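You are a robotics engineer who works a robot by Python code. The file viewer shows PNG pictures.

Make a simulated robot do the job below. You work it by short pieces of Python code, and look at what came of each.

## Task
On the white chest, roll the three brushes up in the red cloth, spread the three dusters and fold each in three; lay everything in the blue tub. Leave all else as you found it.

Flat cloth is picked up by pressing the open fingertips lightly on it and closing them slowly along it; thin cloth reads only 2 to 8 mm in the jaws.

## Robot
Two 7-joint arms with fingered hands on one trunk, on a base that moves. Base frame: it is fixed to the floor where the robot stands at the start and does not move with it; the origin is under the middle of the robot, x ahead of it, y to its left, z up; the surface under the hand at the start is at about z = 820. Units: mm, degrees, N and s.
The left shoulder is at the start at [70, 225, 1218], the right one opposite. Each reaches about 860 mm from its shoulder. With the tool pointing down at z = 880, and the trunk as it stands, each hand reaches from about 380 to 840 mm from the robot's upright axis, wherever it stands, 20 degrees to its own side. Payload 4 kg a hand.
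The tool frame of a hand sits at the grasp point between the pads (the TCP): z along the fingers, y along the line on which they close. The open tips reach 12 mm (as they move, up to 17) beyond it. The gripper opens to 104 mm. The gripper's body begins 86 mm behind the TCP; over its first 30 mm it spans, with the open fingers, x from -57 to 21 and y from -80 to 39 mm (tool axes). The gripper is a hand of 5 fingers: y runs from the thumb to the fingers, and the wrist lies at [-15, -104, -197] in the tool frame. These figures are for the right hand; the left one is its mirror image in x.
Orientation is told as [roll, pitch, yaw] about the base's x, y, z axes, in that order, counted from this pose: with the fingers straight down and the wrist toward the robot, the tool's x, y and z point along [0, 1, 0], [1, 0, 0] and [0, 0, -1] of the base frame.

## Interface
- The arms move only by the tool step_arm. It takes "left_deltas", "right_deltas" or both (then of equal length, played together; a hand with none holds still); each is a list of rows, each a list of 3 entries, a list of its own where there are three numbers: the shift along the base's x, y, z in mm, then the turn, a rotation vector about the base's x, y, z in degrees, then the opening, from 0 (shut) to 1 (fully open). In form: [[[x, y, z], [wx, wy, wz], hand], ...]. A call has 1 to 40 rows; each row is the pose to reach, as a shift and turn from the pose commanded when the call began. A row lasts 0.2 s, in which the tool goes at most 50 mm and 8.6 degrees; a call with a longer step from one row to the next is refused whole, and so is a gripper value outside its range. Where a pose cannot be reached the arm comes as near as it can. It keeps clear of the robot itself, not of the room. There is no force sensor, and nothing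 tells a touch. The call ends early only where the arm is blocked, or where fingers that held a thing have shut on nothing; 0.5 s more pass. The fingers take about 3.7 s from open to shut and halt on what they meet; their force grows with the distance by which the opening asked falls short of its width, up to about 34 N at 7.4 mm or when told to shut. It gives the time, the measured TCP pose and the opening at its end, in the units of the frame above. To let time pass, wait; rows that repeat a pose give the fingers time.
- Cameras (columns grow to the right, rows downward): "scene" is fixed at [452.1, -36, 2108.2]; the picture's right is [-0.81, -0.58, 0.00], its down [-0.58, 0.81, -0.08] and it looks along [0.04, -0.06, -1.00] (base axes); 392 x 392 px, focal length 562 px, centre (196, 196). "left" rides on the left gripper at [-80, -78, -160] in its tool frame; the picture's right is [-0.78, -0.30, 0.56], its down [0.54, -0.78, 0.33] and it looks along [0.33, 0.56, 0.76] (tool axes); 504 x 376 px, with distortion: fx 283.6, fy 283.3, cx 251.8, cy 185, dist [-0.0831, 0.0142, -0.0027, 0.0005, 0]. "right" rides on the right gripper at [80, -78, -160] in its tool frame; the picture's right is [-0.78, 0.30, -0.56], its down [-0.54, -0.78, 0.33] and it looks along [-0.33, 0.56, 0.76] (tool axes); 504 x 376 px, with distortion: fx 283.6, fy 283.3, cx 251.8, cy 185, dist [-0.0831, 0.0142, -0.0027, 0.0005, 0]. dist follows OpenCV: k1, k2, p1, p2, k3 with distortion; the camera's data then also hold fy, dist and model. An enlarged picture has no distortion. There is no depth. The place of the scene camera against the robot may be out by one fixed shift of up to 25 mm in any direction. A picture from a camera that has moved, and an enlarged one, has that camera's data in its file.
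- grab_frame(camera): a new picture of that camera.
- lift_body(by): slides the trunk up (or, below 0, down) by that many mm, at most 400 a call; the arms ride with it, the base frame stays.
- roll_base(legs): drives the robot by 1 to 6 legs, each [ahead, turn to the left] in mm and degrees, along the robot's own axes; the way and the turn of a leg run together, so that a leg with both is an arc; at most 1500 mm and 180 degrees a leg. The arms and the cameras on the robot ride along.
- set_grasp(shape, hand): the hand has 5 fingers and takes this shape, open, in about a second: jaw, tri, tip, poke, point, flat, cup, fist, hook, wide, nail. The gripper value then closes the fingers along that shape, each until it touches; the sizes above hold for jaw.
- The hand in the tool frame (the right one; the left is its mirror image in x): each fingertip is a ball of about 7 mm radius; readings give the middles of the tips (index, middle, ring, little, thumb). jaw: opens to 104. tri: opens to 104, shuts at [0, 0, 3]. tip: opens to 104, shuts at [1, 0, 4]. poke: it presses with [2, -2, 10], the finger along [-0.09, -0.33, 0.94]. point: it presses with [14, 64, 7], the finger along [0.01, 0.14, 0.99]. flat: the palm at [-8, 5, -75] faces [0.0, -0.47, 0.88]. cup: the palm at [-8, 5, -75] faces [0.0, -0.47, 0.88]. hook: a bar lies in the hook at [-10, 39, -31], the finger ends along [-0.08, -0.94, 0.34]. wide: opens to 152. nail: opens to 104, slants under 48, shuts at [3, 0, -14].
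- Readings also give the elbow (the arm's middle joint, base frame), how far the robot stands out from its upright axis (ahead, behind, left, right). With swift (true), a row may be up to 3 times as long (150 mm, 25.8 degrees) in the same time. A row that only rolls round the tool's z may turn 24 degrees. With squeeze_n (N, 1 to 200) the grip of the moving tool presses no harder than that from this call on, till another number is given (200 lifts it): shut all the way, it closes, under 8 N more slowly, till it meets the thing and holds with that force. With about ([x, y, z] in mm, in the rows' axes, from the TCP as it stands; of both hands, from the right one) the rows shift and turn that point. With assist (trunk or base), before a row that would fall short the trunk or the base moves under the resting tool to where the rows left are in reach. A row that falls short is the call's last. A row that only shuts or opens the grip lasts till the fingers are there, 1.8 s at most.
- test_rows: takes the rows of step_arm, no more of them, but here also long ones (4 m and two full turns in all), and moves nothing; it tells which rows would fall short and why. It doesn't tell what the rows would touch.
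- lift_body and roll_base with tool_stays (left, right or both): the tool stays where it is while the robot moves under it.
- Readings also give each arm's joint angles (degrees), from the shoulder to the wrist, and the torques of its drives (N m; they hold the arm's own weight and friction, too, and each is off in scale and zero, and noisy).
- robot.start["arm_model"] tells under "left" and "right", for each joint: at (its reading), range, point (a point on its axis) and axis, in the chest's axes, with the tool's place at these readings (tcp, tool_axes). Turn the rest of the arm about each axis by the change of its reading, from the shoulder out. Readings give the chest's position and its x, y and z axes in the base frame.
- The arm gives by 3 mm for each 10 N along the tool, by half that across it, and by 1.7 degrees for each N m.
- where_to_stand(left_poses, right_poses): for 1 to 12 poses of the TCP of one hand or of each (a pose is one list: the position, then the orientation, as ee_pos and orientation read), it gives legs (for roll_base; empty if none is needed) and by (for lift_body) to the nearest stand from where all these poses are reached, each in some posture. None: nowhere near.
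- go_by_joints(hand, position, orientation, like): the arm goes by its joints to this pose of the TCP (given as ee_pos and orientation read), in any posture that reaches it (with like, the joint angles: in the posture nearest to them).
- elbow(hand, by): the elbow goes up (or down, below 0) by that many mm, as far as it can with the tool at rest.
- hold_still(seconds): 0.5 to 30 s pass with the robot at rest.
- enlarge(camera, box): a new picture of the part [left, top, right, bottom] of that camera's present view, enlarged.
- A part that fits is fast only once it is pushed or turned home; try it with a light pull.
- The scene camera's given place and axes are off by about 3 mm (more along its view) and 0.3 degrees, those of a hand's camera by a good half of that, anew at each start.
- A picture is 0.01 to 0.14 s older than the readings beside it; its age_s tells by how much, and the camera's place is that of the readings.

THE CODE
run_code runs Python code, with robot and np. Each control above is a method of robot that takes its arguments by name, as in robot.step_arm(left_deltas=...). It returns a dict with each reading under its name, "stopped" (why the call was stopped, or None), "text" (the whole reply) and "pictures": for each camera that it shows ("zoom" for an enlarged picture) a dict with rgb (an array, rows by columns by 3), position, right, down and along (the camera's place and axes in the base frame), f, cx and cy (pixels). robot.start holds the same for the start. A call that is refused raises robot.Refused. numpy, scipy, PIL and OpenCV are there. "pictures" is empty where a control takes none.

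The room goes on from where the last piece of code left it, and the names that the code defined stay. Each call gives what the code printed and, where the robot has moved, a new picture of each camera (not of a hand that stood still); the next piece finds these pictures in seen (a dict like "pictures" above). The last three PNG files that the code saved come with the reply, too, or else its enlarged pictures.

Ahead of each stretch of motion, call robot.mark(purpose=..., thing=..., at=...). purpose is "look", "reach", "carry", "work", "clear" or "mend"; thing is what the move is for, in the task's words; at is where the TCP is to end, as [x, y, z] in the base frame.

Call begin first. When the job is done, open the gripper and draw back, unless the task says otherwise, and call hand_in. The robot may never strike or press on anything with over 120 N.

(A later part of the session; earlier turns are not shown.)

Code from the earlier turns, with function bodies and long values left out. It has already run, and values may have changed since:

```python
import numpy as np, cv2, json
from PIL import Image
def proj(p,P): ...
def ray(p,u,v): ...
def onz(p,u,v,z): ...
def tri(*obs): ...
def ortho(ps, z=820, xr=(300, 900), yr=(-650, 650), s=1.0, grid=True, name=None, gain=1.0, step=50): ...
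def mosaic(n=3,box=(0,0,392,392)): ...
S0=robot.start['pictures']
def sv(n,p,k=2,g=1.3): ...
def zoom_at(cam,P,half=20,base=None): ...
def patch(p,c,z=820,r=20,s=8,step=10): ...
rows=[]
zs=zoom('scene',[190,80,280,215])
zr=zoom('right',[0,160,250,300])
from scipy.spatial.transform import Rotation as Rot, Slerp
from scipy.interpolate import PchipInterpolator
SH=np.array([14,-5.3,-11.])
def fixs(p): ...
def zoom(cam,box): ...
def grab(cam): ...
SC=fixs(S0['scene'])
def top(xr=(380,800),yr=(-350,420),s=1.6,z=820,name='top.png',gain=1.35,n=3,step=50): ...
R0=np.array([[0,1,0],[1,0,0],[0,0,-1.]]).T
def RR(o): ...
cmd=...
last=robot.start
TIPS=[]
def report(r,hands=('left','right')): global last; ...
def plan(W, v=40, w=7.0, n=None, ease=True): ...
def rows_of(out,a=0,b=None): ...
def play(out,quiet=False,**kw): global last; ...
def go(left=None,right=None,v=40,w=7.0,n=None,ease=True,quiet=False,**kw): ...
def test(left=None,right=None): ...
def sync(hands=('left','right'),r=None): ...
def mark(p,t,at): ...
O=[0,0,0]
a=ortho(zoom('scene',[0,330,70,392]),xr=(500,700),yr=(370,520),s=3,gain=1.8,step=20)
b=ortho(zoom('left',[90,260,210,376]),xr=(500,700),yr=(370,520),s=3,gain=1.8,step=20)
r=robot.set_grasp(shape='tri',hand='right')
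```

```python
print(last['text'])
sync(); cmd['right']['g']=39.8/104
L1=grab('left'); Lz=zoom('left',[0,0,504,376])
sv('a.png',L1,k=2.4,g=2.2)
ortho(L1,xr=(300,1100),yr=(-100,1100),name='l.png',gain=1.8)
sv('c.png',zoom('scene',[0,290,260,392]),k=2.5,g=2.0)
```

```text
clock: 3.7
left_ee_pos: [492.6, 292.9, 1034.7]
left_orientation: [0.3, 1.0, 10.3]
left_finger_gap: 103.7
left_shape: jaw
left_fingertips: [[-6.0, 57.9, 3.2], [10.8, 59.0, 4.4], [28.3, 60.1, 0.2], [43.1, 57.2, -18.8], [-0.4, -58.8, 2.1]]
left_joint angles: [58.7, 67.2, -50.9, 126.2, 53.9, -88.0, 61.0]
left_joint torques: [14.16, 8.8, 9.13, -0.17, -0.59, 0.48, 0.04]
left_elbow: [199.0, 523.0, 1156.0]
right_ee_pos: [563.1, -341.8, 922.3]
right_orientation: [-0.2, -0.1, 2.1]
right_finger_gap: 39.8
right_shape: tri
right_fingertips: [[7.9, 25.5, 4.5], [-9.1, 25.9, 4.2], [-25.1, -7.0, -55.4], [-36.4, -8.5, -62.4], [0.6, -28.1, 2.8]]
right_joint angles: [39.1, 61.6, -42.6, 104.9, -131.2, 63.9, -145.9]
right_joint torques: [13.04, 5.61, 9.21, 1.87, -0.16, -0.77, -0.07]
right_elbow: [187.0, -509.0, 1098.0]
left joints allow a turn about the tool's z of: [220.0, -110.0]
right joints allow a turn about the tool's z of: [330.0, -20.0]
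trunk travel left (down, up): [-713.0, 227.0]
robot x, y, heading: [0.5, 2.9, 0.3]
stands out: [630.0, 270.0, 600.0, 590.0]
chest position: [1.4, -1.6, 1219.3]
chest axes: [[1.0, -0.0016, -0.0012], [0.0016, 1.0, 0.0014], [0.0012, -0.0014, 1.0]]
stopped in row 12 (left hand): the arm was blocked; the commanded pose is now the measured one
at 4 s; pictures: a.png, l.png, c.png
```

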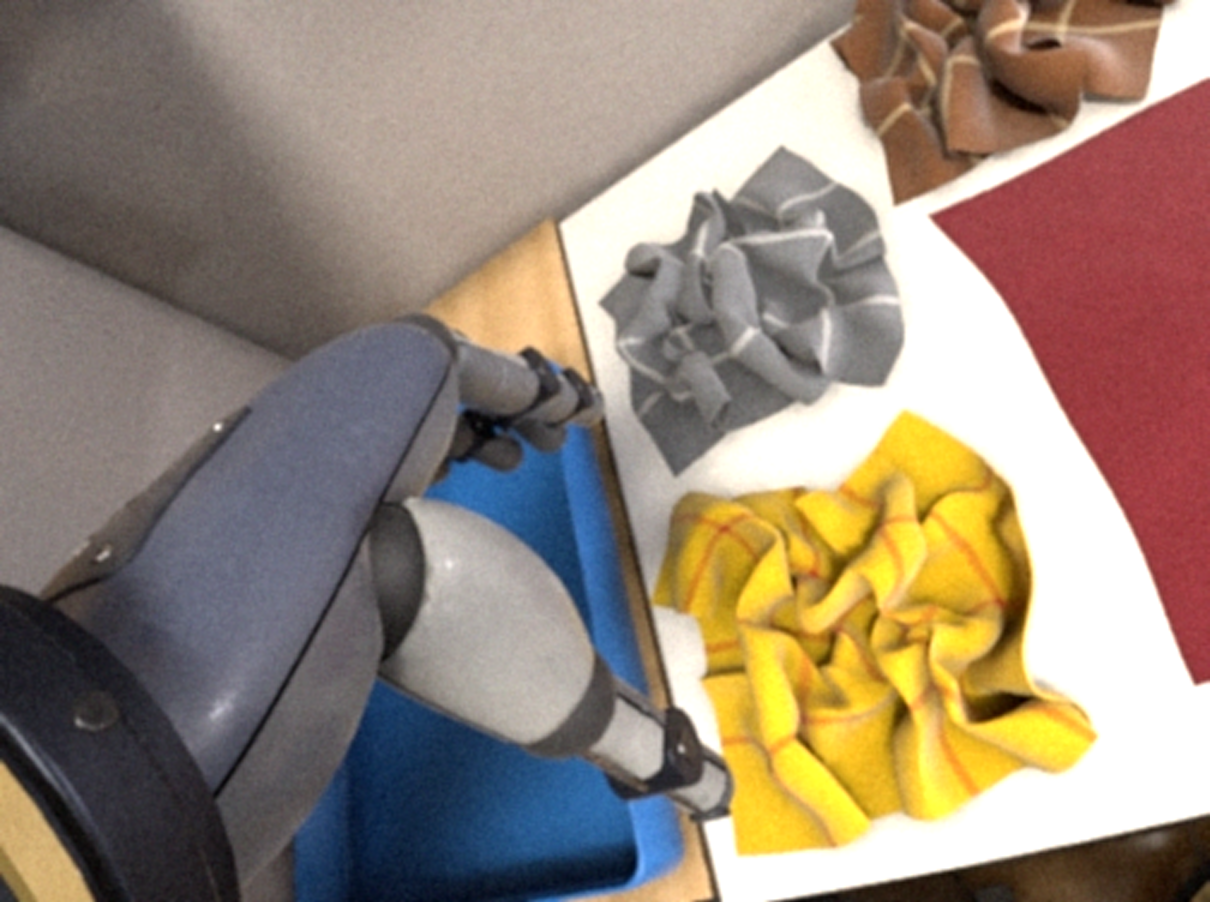

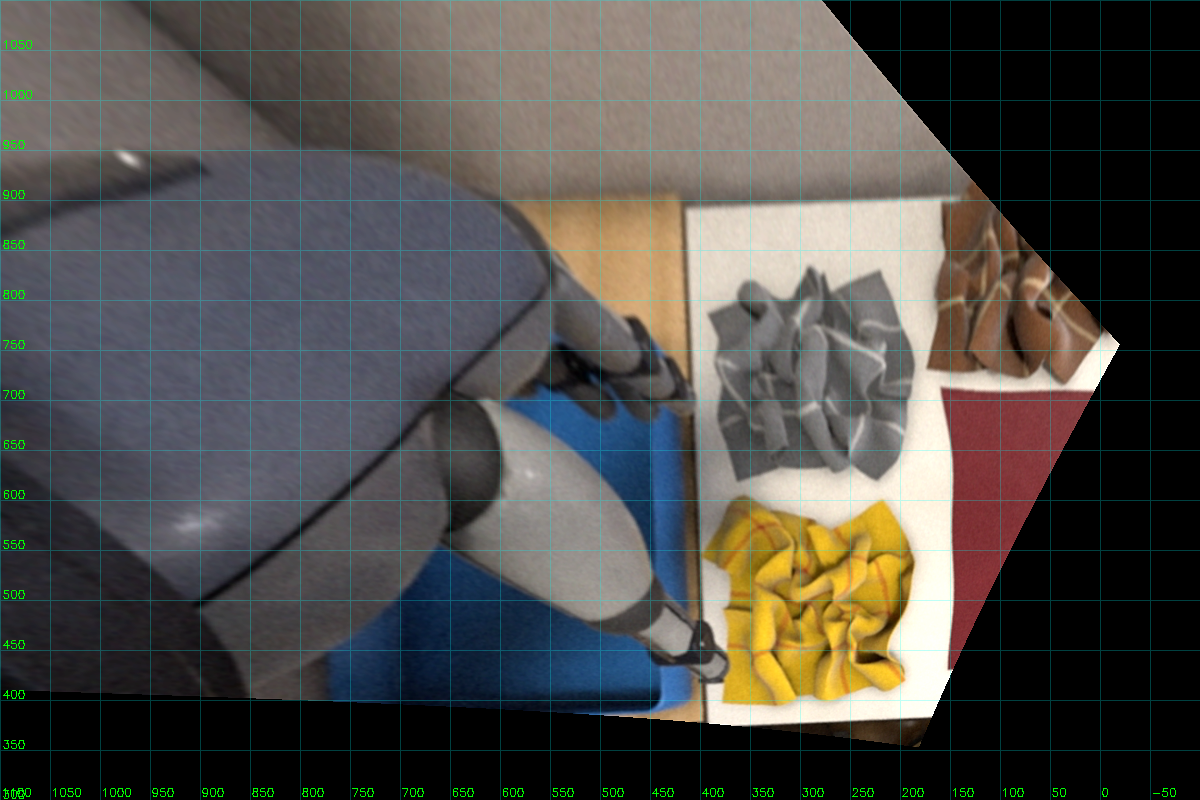

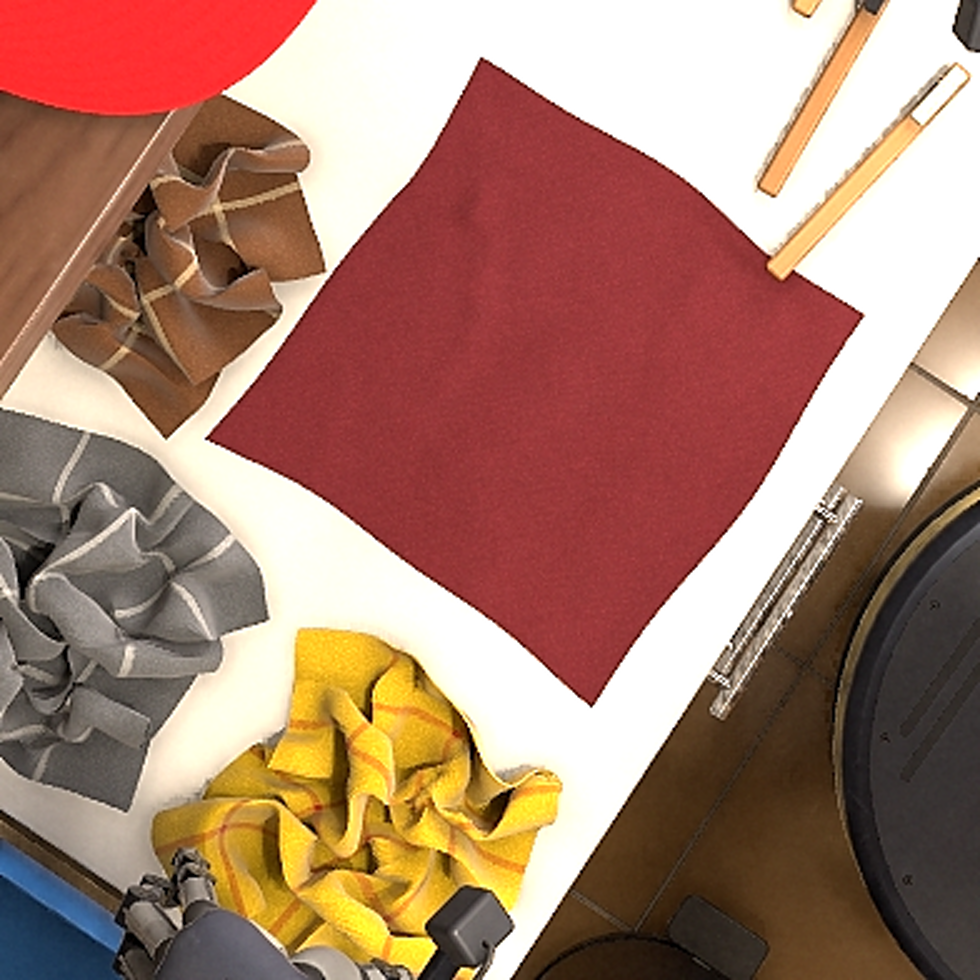

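```python
ELB=[]
mark('mend','left arm clear of the obstacle',[500,225,1005])
r=go(left=[([500,225,1005],[0,0,0],None)],right=[([583,-345,872],[0,0,3.3],27)],v=25)
print(r['left_joint torques'],r['stands out'],r['chest position'])
zr=zoom('right',[150,150,330,340]); sv('a.png',zr,k=2)
ortho(grab('right'),z=824,xr=(500,660),yr=(-440,-200),s=4,gain=1.3,step=20,name='b.png');
```

```text
left pos [498.4, 226.6, 1005.9] err [-1.6  1.6  0.9] ori [0.1, -0.3, 0.1] gap 103.7 elbow [234.0, 497.0, 1127.0]
   tips [[-6.0, 57.9, 3.2], [10.8, 59.0, 4.4], [28.3, 60.1, 0.2], [43.1, 57.2, -18.8], [-0.4, -58.8, 2.1]] q [57.0, 58.3, -54.7, 126.6, 47.6, -86.1, 58.8]
right pos [582.3, -343.5, 872.9] err [-0.7  1.5  0.9] ori [0.1, 0.2, 3.6] gap 25.4 elbow [197.0, -495.0, 1077.0]
   tips [[9.1, 21.4, 3.5], [-8.9, 20.5, 3.8], [-25.1, -7.0, -55.4], [-36.4, -8.5, -62.4], [-0.3, -20.9, 2.7]] q [37.8, 57.2, -45.2, 96.1, -132.5, 57.2, -150.5]
[12.67, 4.47, 6.72, 1.17, -0.62, 0.54, 0.03] [640.0, 270.0, 570.0, 570.0] [0.0, -0.0, 1218.9]
at 5 s; pictures: scene, right, left, a.png, b.png
```

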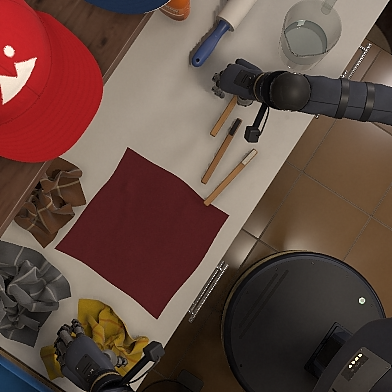

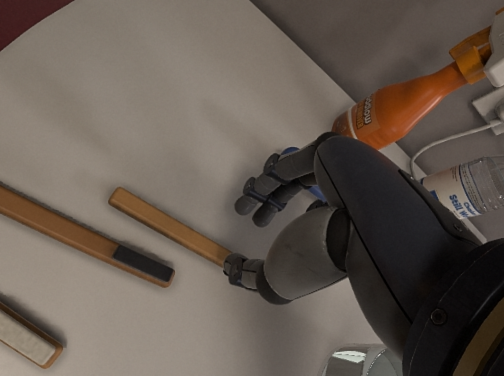

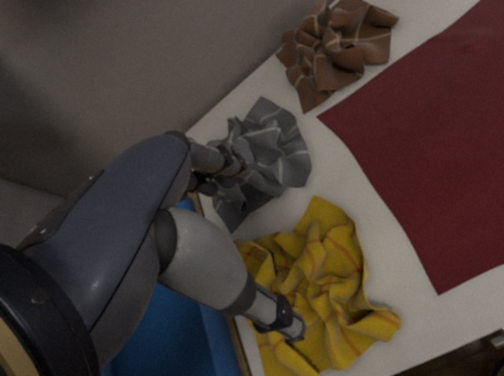

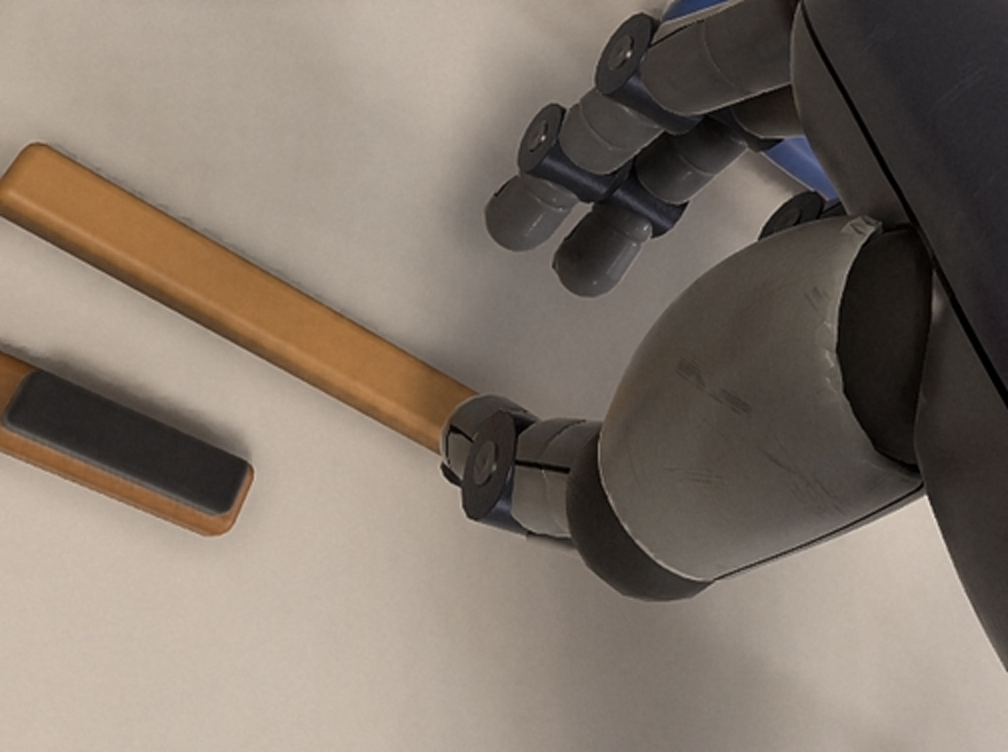

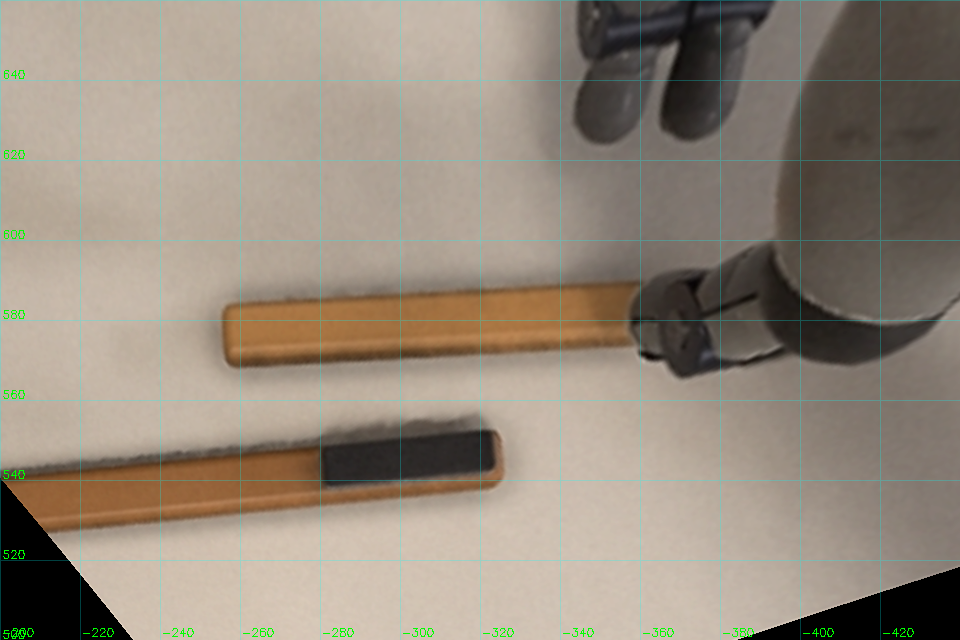

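```python
mark('reach','brush',[581,-344,831])
r=go(right=[([581.5,-344.5,831],None,None)],v=15)
print(r['right_joint torques'])
r=go(right=[(None,None,0)],n=1,squeeze_n=8)
sv('a.png',zoom('right',[150,150,330,340]),k=2)
```

```text
right pos [581.1, -342.8, 832.8] err [-0.4  1.7  1.8] ori [0.1, 0.1, 3.6] gap 25.2 elbow [195.0, -488.0, 1063.0]
   tips [[9.1, 21.4, 3.5], [-8.9, 20.5, 3.8], [-25.1, -7.0, -55.4], [-36.4, -8.5, -62.4], [-0.3, -20.9, 2.7]] q [35.0, 55.3, -46.7, 92.6, -135.5, 52.3, -150.1]
[12.97, 6.29, 7.85, 2.77, 0.0, -0.61, -0.05]
right pos [580.7, -342.7, 832.6] err [-0.8  1.8  1.6] ori [0.1, 0.1, 3.5] gap 9.2 elbow [195.0, -488.0, 1063.0]
   tips [[7.7, 11.6, 4.3], [-7.4, 10.6, 3.8], [-25.5, -6.9, -61.4], [-35.7, -7.5, -66.4], [0.3, -12.7, 2.0]] q [34.9, 55.4, -46.7, 92.7, -135.5, 52.3, -150.1]
at 8 s; pictures: scene, right, a.png
```

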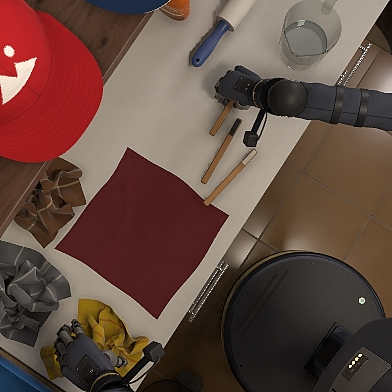

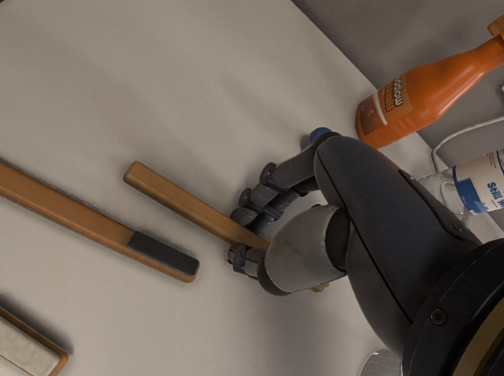

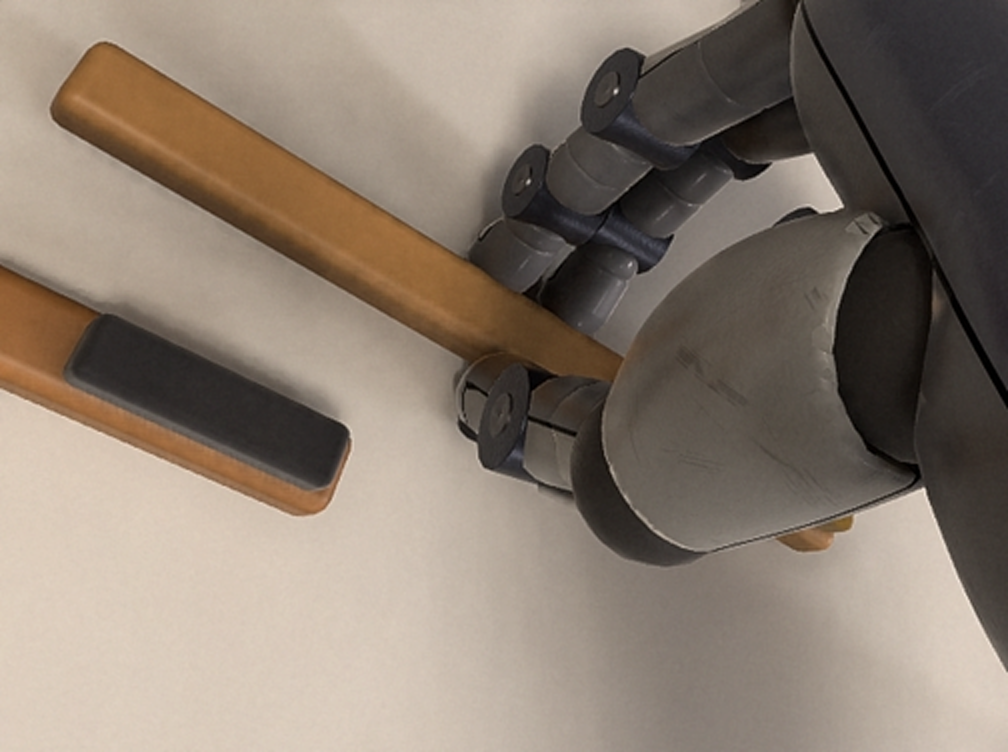

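```python
ps=top(xr=(380,760),yr=(-200,220),s=2.2,step=20,name='top.png')
mark('carry','brush',[492,10,834])
r=go(right=[([581,-344,858],None,None),([545,-220,885],[0,0,2],None),([493,8,862],[0,0,0],None)],v=[10,35,40])
sv('a.png',zoom('right',[100,130,360,340]),k=2)
```

```text
right pos [491.7, 9.4, 862.9] err [-1.3  1.4  0.9] ori [0.2, 0.0, 0.0] gap 9.2 elbow [334.0, -312.0, 1039.0]
   tips [[7.7, 11.6, 4.3], [-7.4, 10.6, 3.8], [-25.1, -4.1, -64.2], [-36.7, -6.5, -70.1], [0.3, -12.7, 2.0]] q [55.3, 18.6, -80.9, 106.2, -159.0, 90.5, -98.9]
at 11 s; pictures: scene, right, top.png, a.png
```

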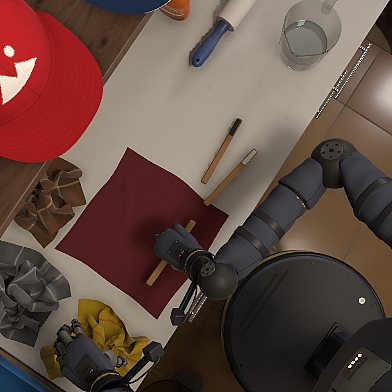

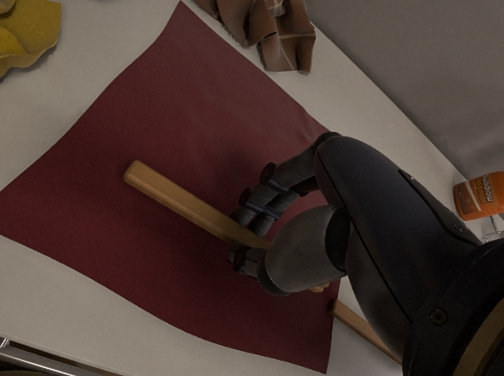

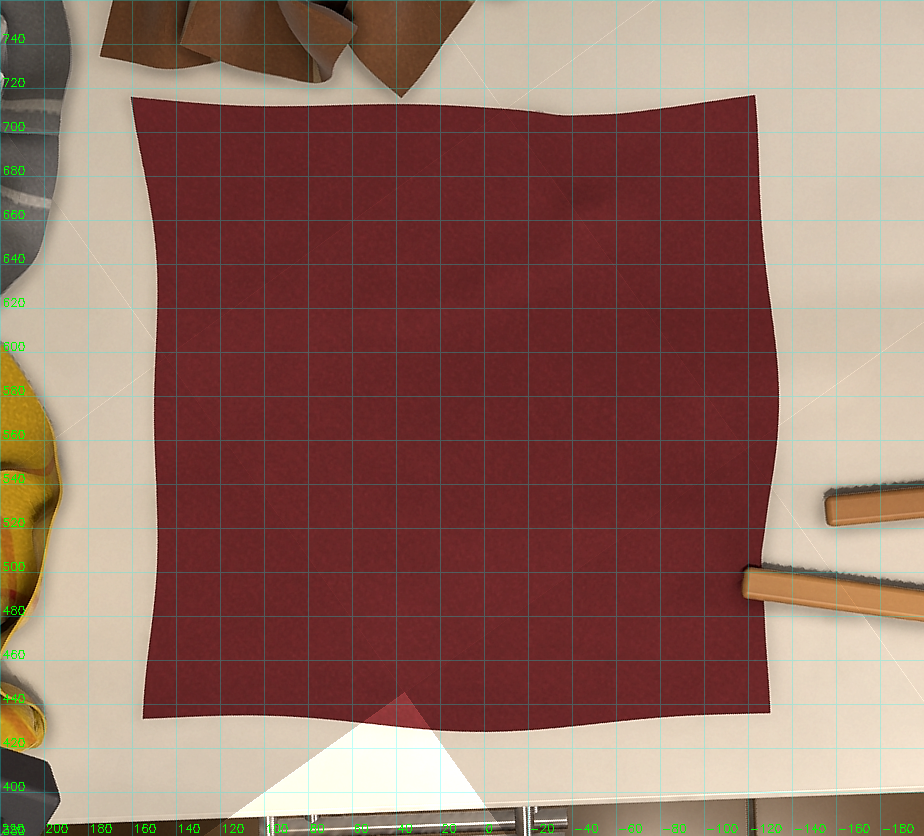

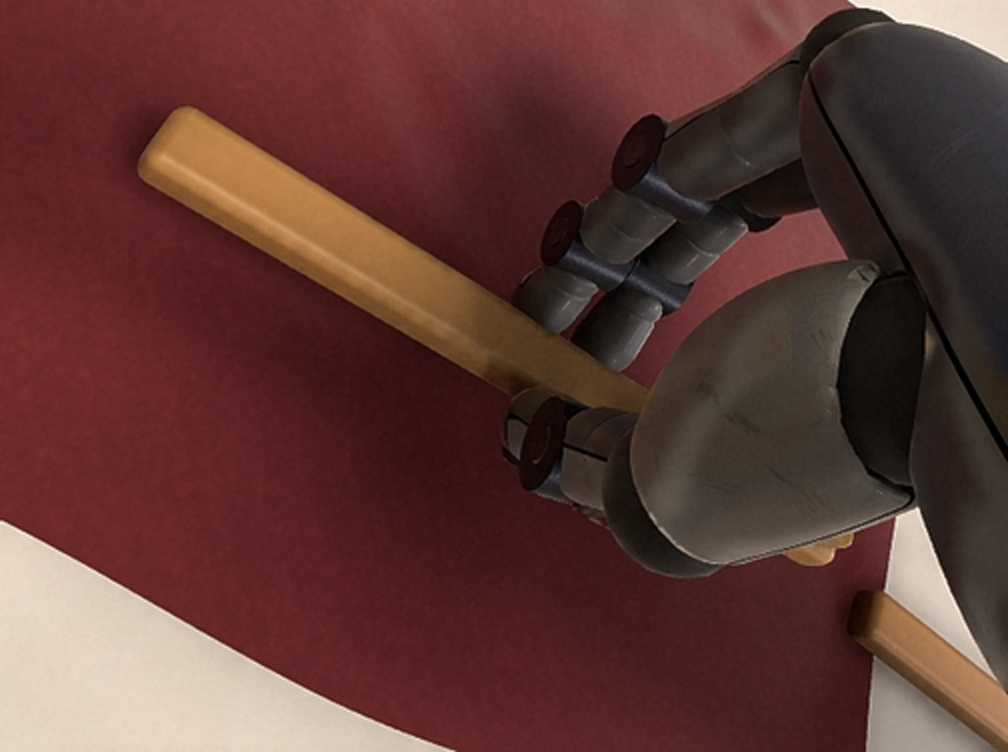

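```python
go(right=[([497,9,833],[0,0,0.5],None)],v=12)
mark('clear','brush',[497,9,865])
go(right=[(None,None,22)],n=1,quiet=True)
mark('reach','brush',[537,-242,845])
go(right=[([497,7,862],None,25),([525,-190,878],[0,0,4],27),([537.5,-242.5,850],[0,0,5.3],27)],v=[15,42,30])
top(xr=(400,620),yr=(-360,180),s=2.4,z=824,step=20,name='top.png',n=2)
ortho(grab('right'),z=824,xr=(440,600),yr=(-340,-100),s=4,gain=1.3,step=20,name='b.png');
```

```text
right pos [496.6, 10.9, 833.1] err [-0.4  1.9  0.1] ori [0.2, 0.0, 0.6] gap 9.4 elbow [344.0, -312.0, 1055.0]
   tips [[10.2, 11.1, 4.4], [-9.3, 10.5, 3.4], [-24.7, -4.2, -66.0], [-37.0, -6.0, -71.6], [0.3, -12.7, 2.0]] q [59.2, 18.6, -89.3, 102.4, -157.5, 83.9, -93.4]
right pos [537.2, -241.6, 850.6] err [-0.3  0.9  0.6] ori [0.3, -0.2, 5.5] gap 26.8 elbow [239.0, -495.0, 1130.1]
   tips [[9.2, 19.8, 3.8], [-7.6, 21.4, 3.8], [-24.5, -7.5, -55.0], [-36.6, -8.2, -62.2], [-0.4, -21.3, 2.6]] q [62.2, 58.1, -86.5, 109.0, -144.2, 53.7, -117.6]
at 16 s; pictures: scene, right, top.png, b.png
```

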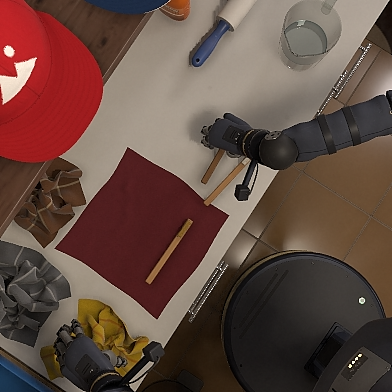

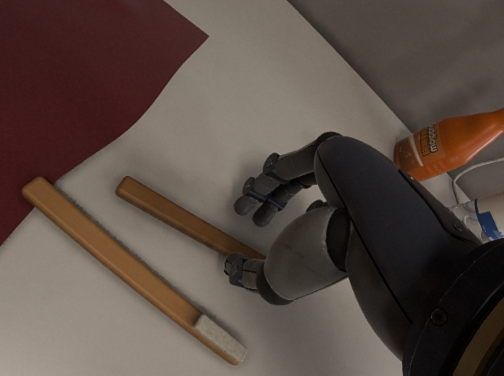

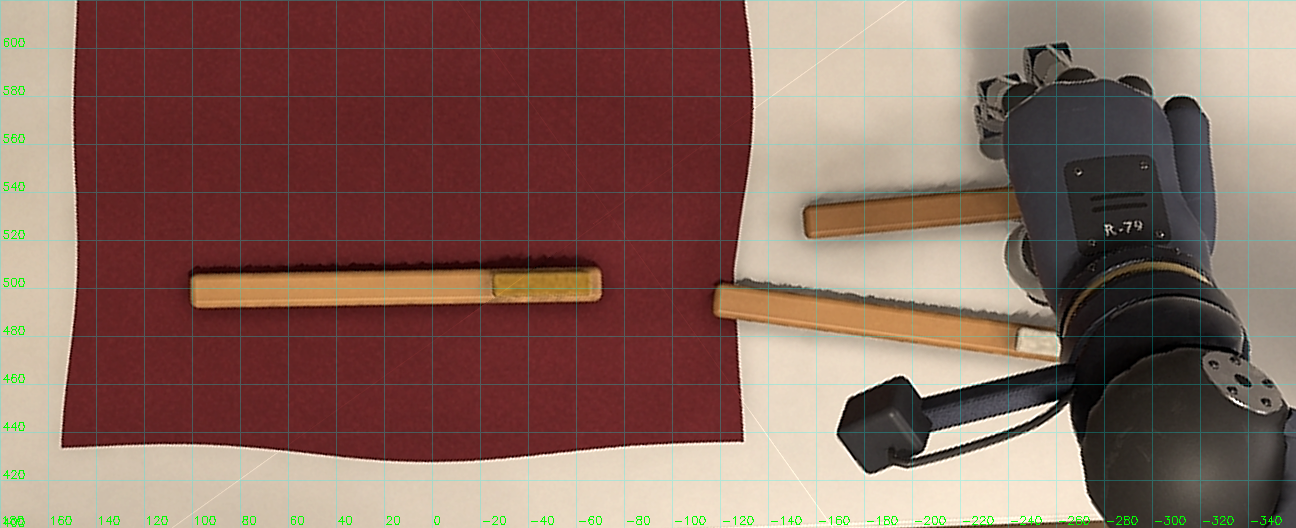

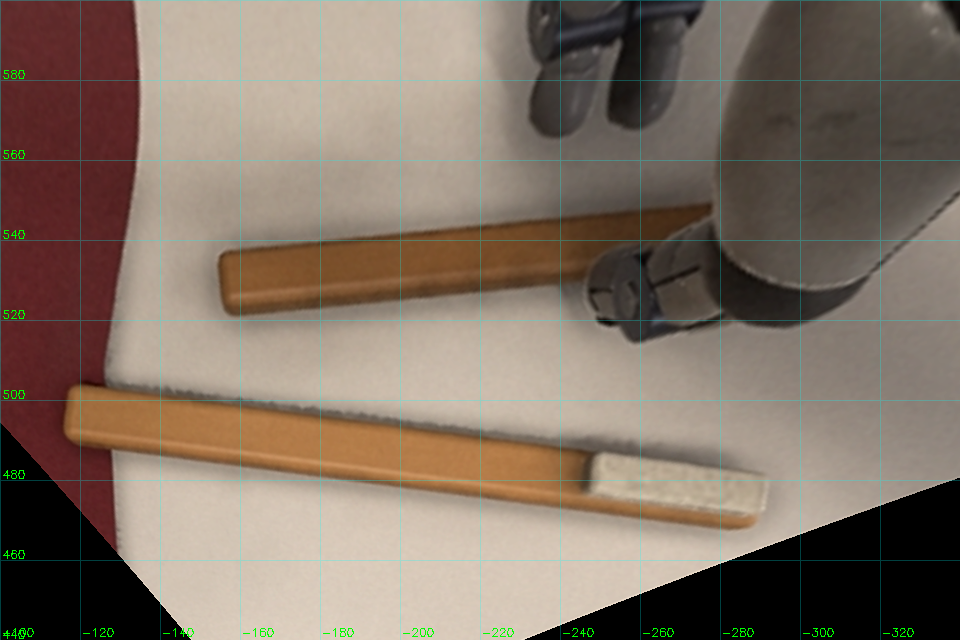

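```python
mark('reach','brush',[537.5,-242.5,831])
go(right=[([537.5,-242.5,831],None,None)],v=12)
go(right=[(None,None,0)],n=1,squeeze_n=8)
mark('carry','brush',[514,12,838])
go(right=[([537,-242,858],None,None),([525,-130,880],[0,8,3],None),([515,11,855],[0,18,0.5],None)],v=[10,35,35])
top(xr=(420,600),yr=(-140,160),s=4,z=850,step=20,name='top.png',n=2)
sv('a.png',zoom('right',[100,130,360,340]),k=2,g=1.6)
```

```text
right pos [536.8, -240.8, 832.4] err [-0.7  1.7  1.4] ori [0.2, -0.2, 5.4] gap 27.2 elbow [240.1, -491.0, 1121.0]
   tips [[9.2, 19.8, 3.8], [-7.6, 21.4, 3.8], [-24.5, -7.5, -55.0], [-36.6, -8.2, -62.2], [-0.4, -21.3, 2.6]] q [60.3, 57.1, -87.0, 107.2, -146.6, 52.1, -116.4]
right pos [536.7, -240.9, 832.4] err [-0.8  1.6  1.4] ori [0.2, -0.2, 5.4] gap 9.5 elbow [240.1, -491.0, 1121.0]
   tips [[8.5, 9.9, 4.3], [-9.1, 10.0, 4.1], [-25.4, -6.6, -60.6], [-35.5, -8.1, -66.3], [0.3, -13.5, 2.9]] q [60.2, 57.1, -87.0, 107.3, -146.6, 52.2, -116.4]
right pos [514.0, 12.9, 855.9] err [-1.   1.9  0.9] ori [0.0, 17.9, 0.5] gap 8.5 elbow [369.0, -294.0, 1096.0]
   tips [[8.5, 9.9, 4.3], [-9.1, 10.0, 4.1], [-25.1, -4.9, -64.4], [-36.9, -6.6, -71.5], [0.3, -13.5, 2.9]] q [67.6, 15.4, -86.0, 89.2, -129.9, 82.2, -105.5]
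at 22 s; pictures: scene, right, top.png, a.png
```

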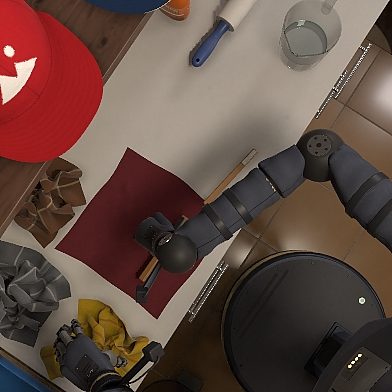

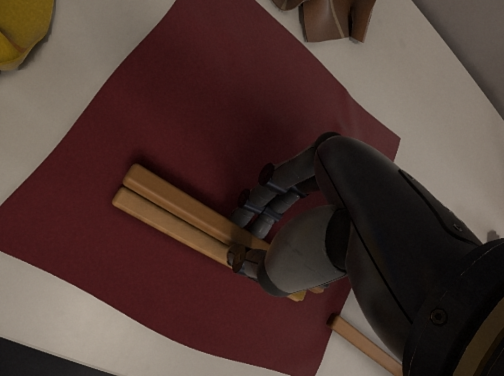

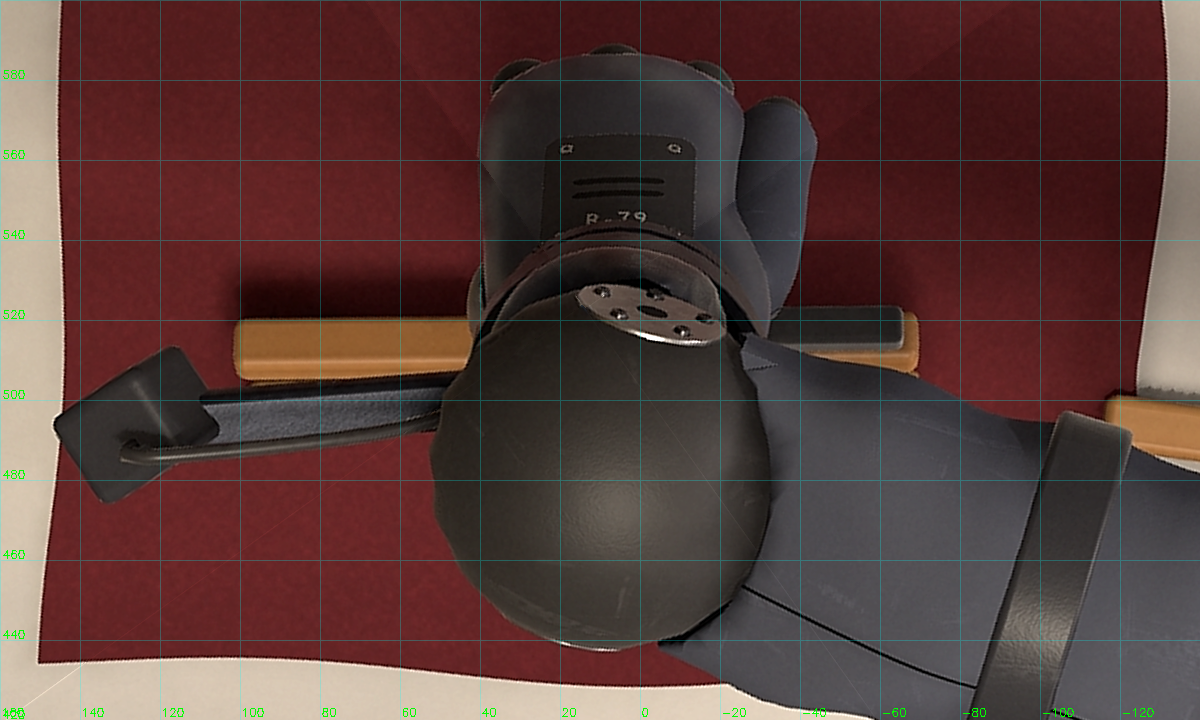

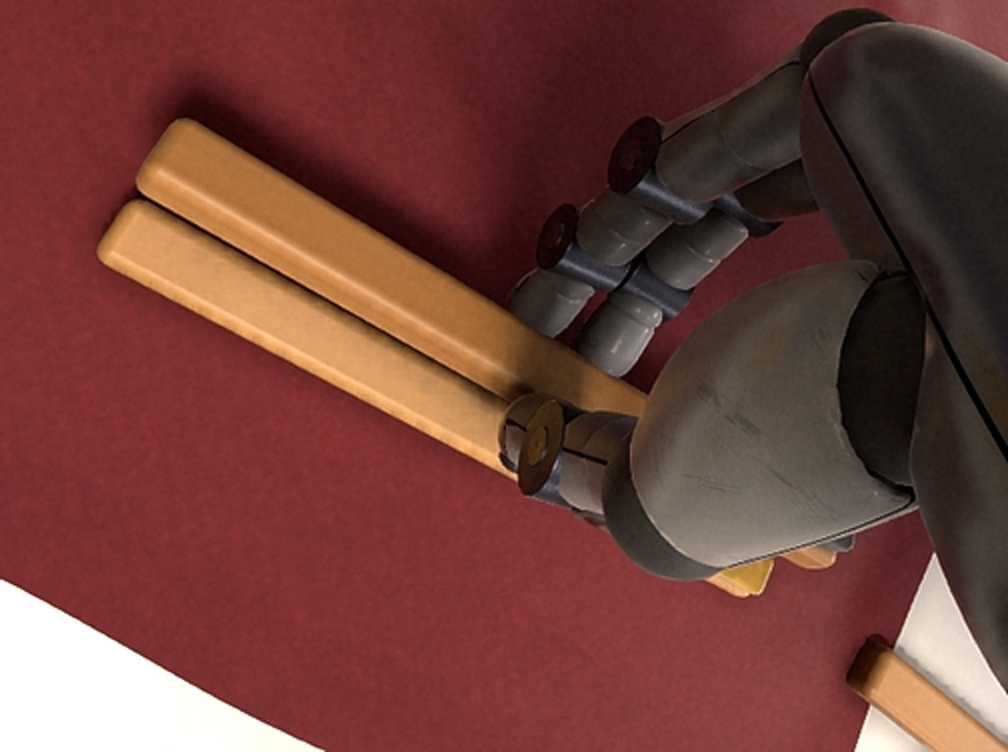

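```python
go(right=[([518,11,837],[0,18,0.9],None)],v=9)
mark('clear','brush',[518,11,865])
go(right=[(None,None,20)],n=1,quiet=True)
mark('reach','brush',[485,-205,850])
go(right=[([518,9,866],[0,14,0],24),([495,-160,878],[0,3,-5],27),([485.5,-205,850],[0,0,-7.3],27)],v=[15,42,30])
top(xr=(400,620),yr=(-360,180),s=2.4,z=824,step=20,name='top.png',n=2)
ortho(grab('right'),z=824,xr=(420,580),yr=(-300,-40),s=4,gain=1.3,step=20,name='b.png');
```

```text
right pos [517.3, 12.1, 838.0] err [-0.7  1.1  1. ] ori [0.1, 17.9, 1.0] gap 8.5 elbow [367.0, -292.0, 1089.0]
   tips [[8.5, 9.9, 4.3], [-9.1, 10.0, 4.1], [-25.1, -4.9, -64.4], [-36.9, -6.6, -71.5], [0.3, -13.5, 2.9]] q [66.4, 15.1, -87.0, 87.0, -131.0, 79.8, -106.4]
right pos [484.6, -203.9, 850.7] err [-0.9  1.1  0.7] ori [0.3, 0.2, -7.2] gap 23.9 elbow [252.0, -482.0, 1117.0]
   tips [[8.8, 20.2, 3.5], [-7.0, 20.2, 4.3], [-24.4, -6.6, -54.7], [-36.8, -8.7, -62.0], [-0.8, -20.6, 3.4]] q [61.1, 54.3, -89.7, 120.3, -154.1, 72.4, -94.5]
at 27 s; pictures: scene, right, top.png, b.png
```

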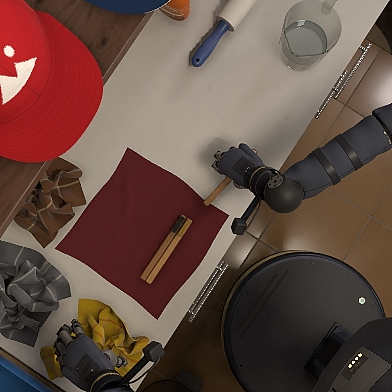

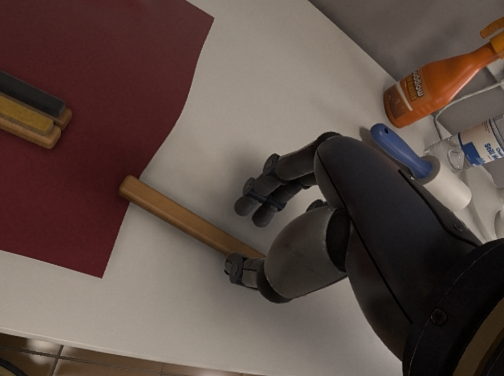

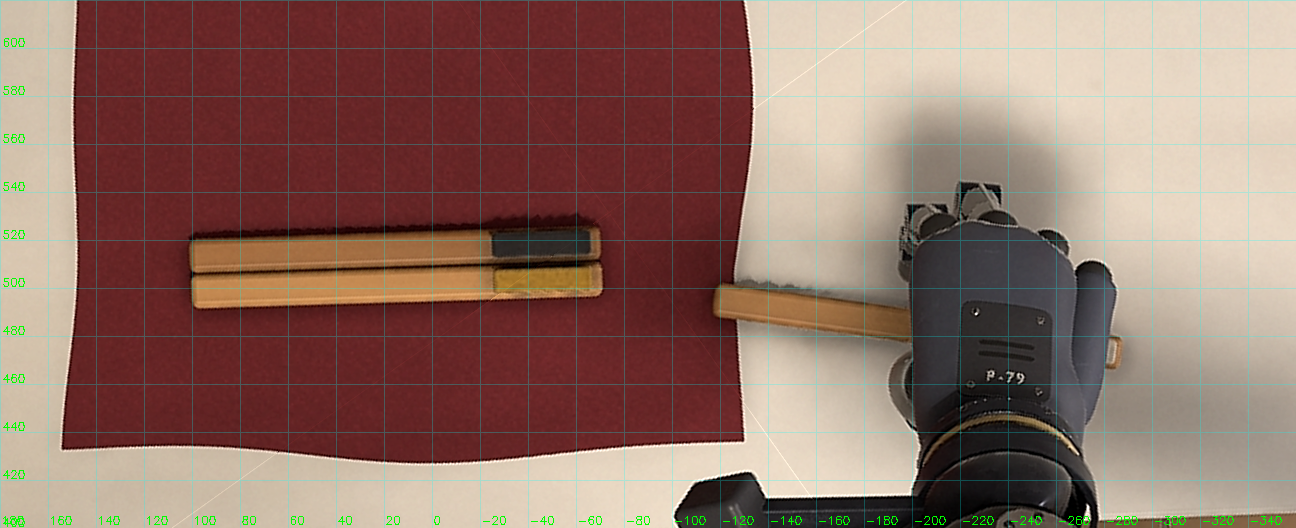

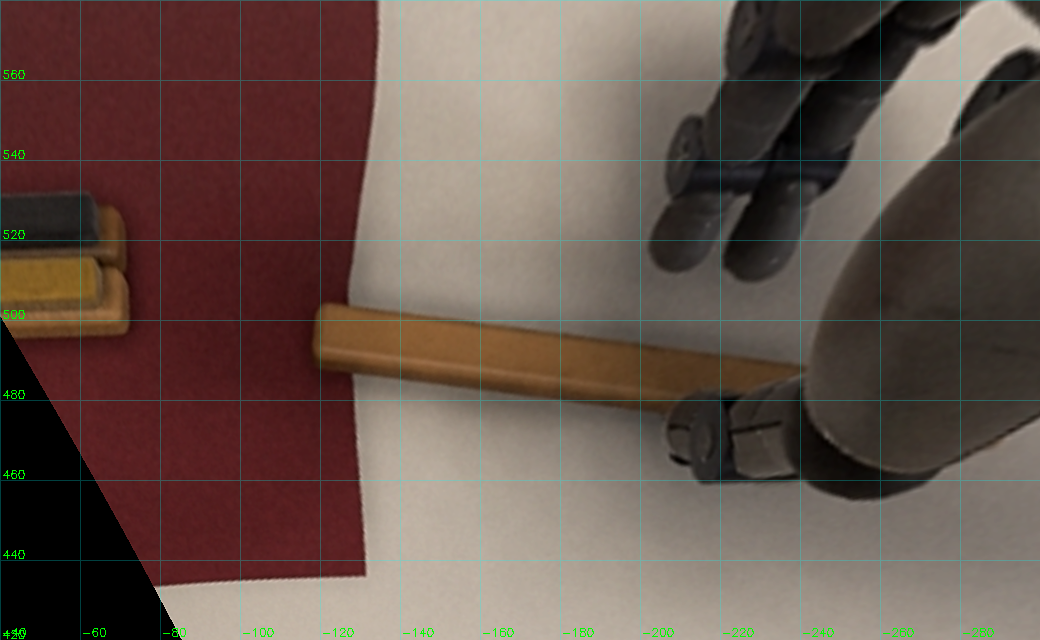

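```python
mark('reach','brush',[485.5,-205,831])
go(right=[([485.7,-205,831.3],None,None)],v=12)
go(right=[(None,None,0)],n=1,squeeze_n=8)
mark('carry','brush',[509,11,846])
go(right=[([486,-205,860],None,None),([498,-100,885],[0,0,-3],None),([509.5,10,866],[-2.5,0,1.3],None)],v=[10,35,35])
top(xr=(420,600),yr=(-140,160),s=4,z=858,step=20,name='top.png',n=2)
sv('a.png',zoom('right',[100,130,360,340]),k=2,g=1.6)
```

```text
right pos [485.2, -203.7, 832.7] err [-0.5  1.3  1.4] ori [0.3, 0.1, -7.2] gap 24.1 elbow [252.0, -478.0, 1109.0]
   tips [[8.8, 20.2, 3.5], [-8.2, 19.8, 4.0], [-24.4, -6.6, -54.7], [-36.8, -8.7, -62.0], [-0.8, -20.6, 3.4]] q [59.3, 53.4, -90.5, 118.3, -156.4, 70.7, -93.7]
right pos [485.1, -203.7, 832.6] err [-0.6  1.3  1.3] ori [0.3, 0.2, -7.2] gap 7.9 elbow [252.0, -478.0, 1109.0]
   tips [[9.2, 11.2, 3.9], [-8.0, 10.7, 4.5], [-25.1, -7.5, -60.7], [-35.7, -8.0, -67.2], [-0.7, -13.1, 2.1]] q [59.3, 53.4, -90.5, 118.3, -156.4, 70.7, -93.7]
right pos [508.4, 11.6, 867.1] err [-1.1  1.6  1.1] ori [-2.3, 0.0, 1.2] gap 7.9 elbow [363.0, -305.1, 1087.0]
   tips [[9.2, 11.2, 3.9], [-8.0, 10.7, 4.5], [-25.3, -4.4, -65.2], [-36.9, -6.1, -71.8], [-0.7, -13.1, 2.1]] q [66.0, 17.3, -90.7, 102.4, -151.1, 86.4, -94.3]
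at 32 s; pictures: scene, right, top.png, a.png
```

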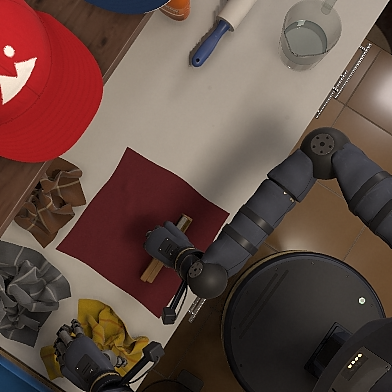

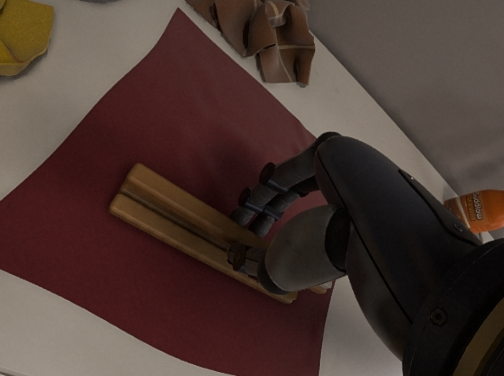

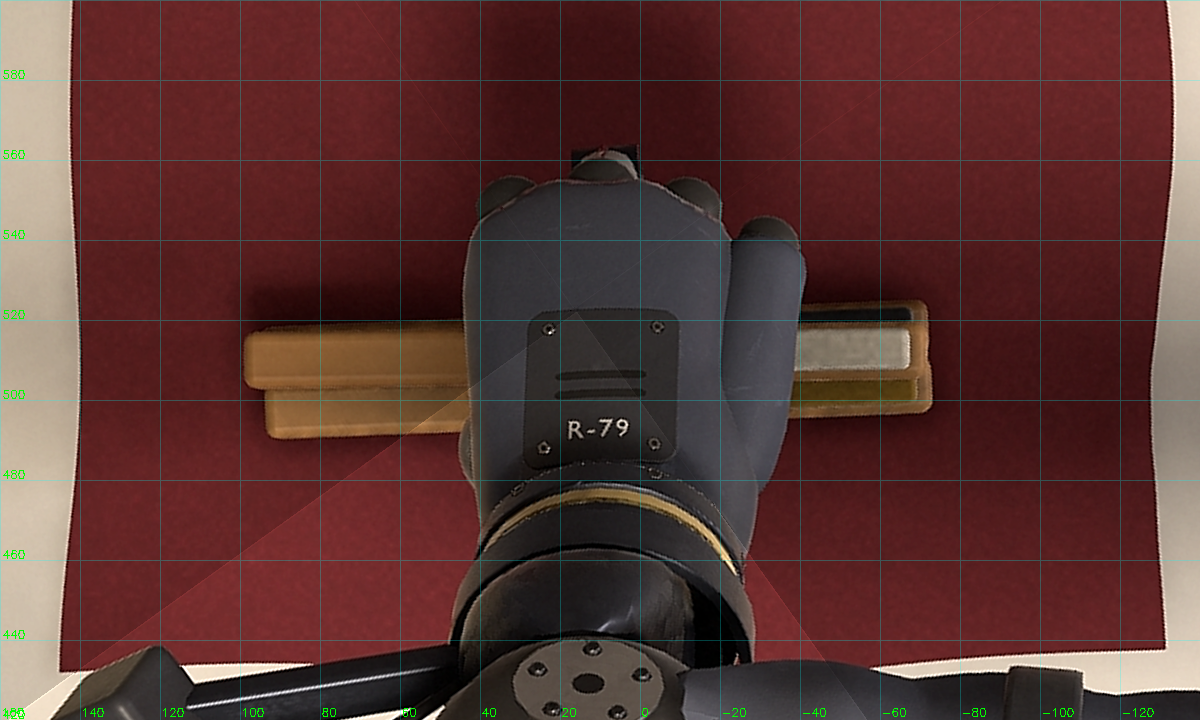

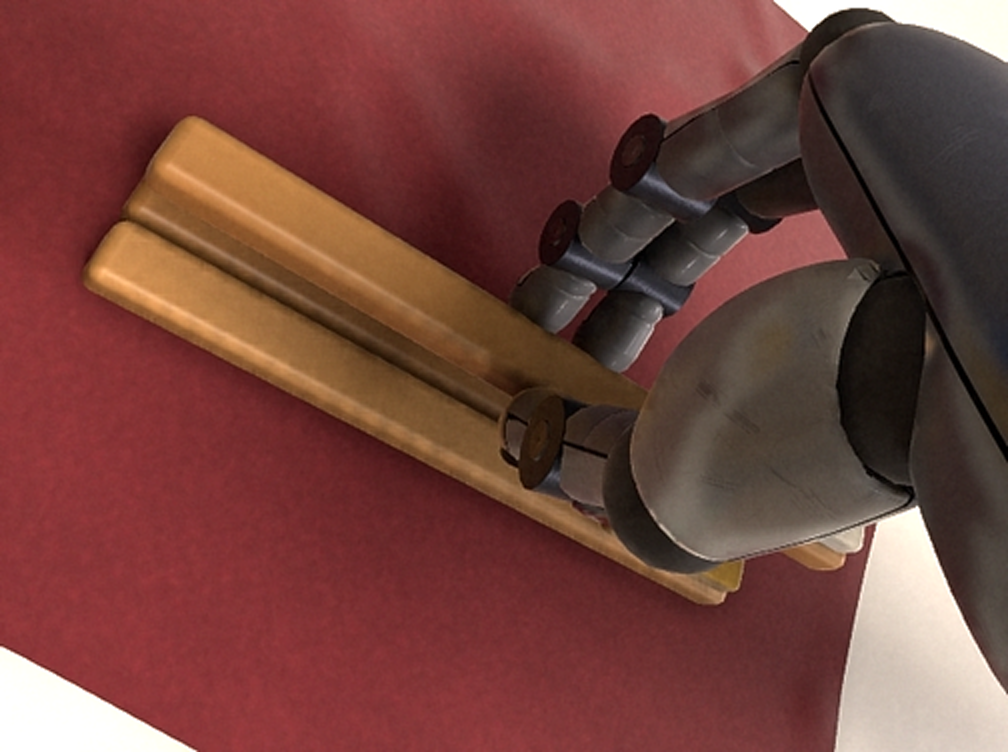

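```python
go(right=[([507.3,10.5,845],[-2.5,0,2.0],None)],v=9)
mark('clear','brush',[507,10,875])
go(right=[(None,None,20)],n=1,quiet=True)
def campose(h,p,o):
    R=RR(o).as_matrix()@R0; s=1 if h=='right' else -1
    return dict(position=np.array(p)+R@[80*s,-78,-160],right=R@[-0.78,0.30*s,-0.56*s],down=R@[-0.54*s,-0.78,0.33],along=R@[-0.33*s,0.56,0.76],f=283.6,fy=283.3,cx=251.8,cy=185,dist=np.array([-0.0831,0.0142,-0.0027,0.0005,0]))
poly=np.array([(225,190),(320,125),(390,155),(504,245),(504,376),(400,376),(215,300)],np.float32)
T=np.array([[x,y,z] for x in(-20,200,450) for y in(600,700) for z in(1000,1150,1350)],float)
best=[]
for yaw in range(20,131,10):
  for pit in range(-80,1,10):
    for rol in range(-40,61,10):
      o=Rot.from_euler('xyz',[rol,pit,yaw],degrees=True)
      c=campose('right',[500,-40,1000],o); uv=proj(c,T)
      ok=[np.isfinite(u).all() and 5<u[0]<499 and 5<u[1]<371 and cv2.pointPolygonTest(poly,(float(u[0]),float(u[1])),False)<0 for u in uv]
      best.append((-sum(ok),round(np.degrees(o.magnitude())),rol,pit,yaw))
best.sort(); print(best[:8]); print([b for b in best if b[0]==-16][:5])
sv('a.png',zoom('right',[100,130,360,340]),k=2,g=1.6)
```

```text
right pos [506.7, 12.2, 848.1] err [-0.6  1.7  3.1] ori [-2.2, -0.2, 2.2] gap 8.3 elbow [359.0, -305.0, 1079.0]
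   tips [[9.2, 11.2, 3.9], [-8.0, 10.7, 4.5], [-25.3, -4.4, -65.2], [-36.9, -6.1, -71.8], [-0.7, -13.1, 2.1]] q [64.6, 17.4, -92.3, 101.2, -153.1, 83.9, -94.0]
[(-18, 97, 50, -40, 60), (-18, 103, 50, -50, 60), (-18, 103, 60, -50, 50), (-18, 103, 60, -40, 60), (-18, 104, 40, -50, 70), (-18, 104, 50, -40, 70), (-18, 110, 50, -60, 60), (-18, 110, 60, -60, 50)]
[(np.int64(-16), 97, 60, -40, 50), (np.int64(-16), 105, 60, -30, 70), (np.int64(-16), 106, 40, -40, 80), (np.int64(-16), 109, 20, -50, 90), (-16, 110, 50, -50, 70)]
at 34 s; pictures: scene, right, a.png
```

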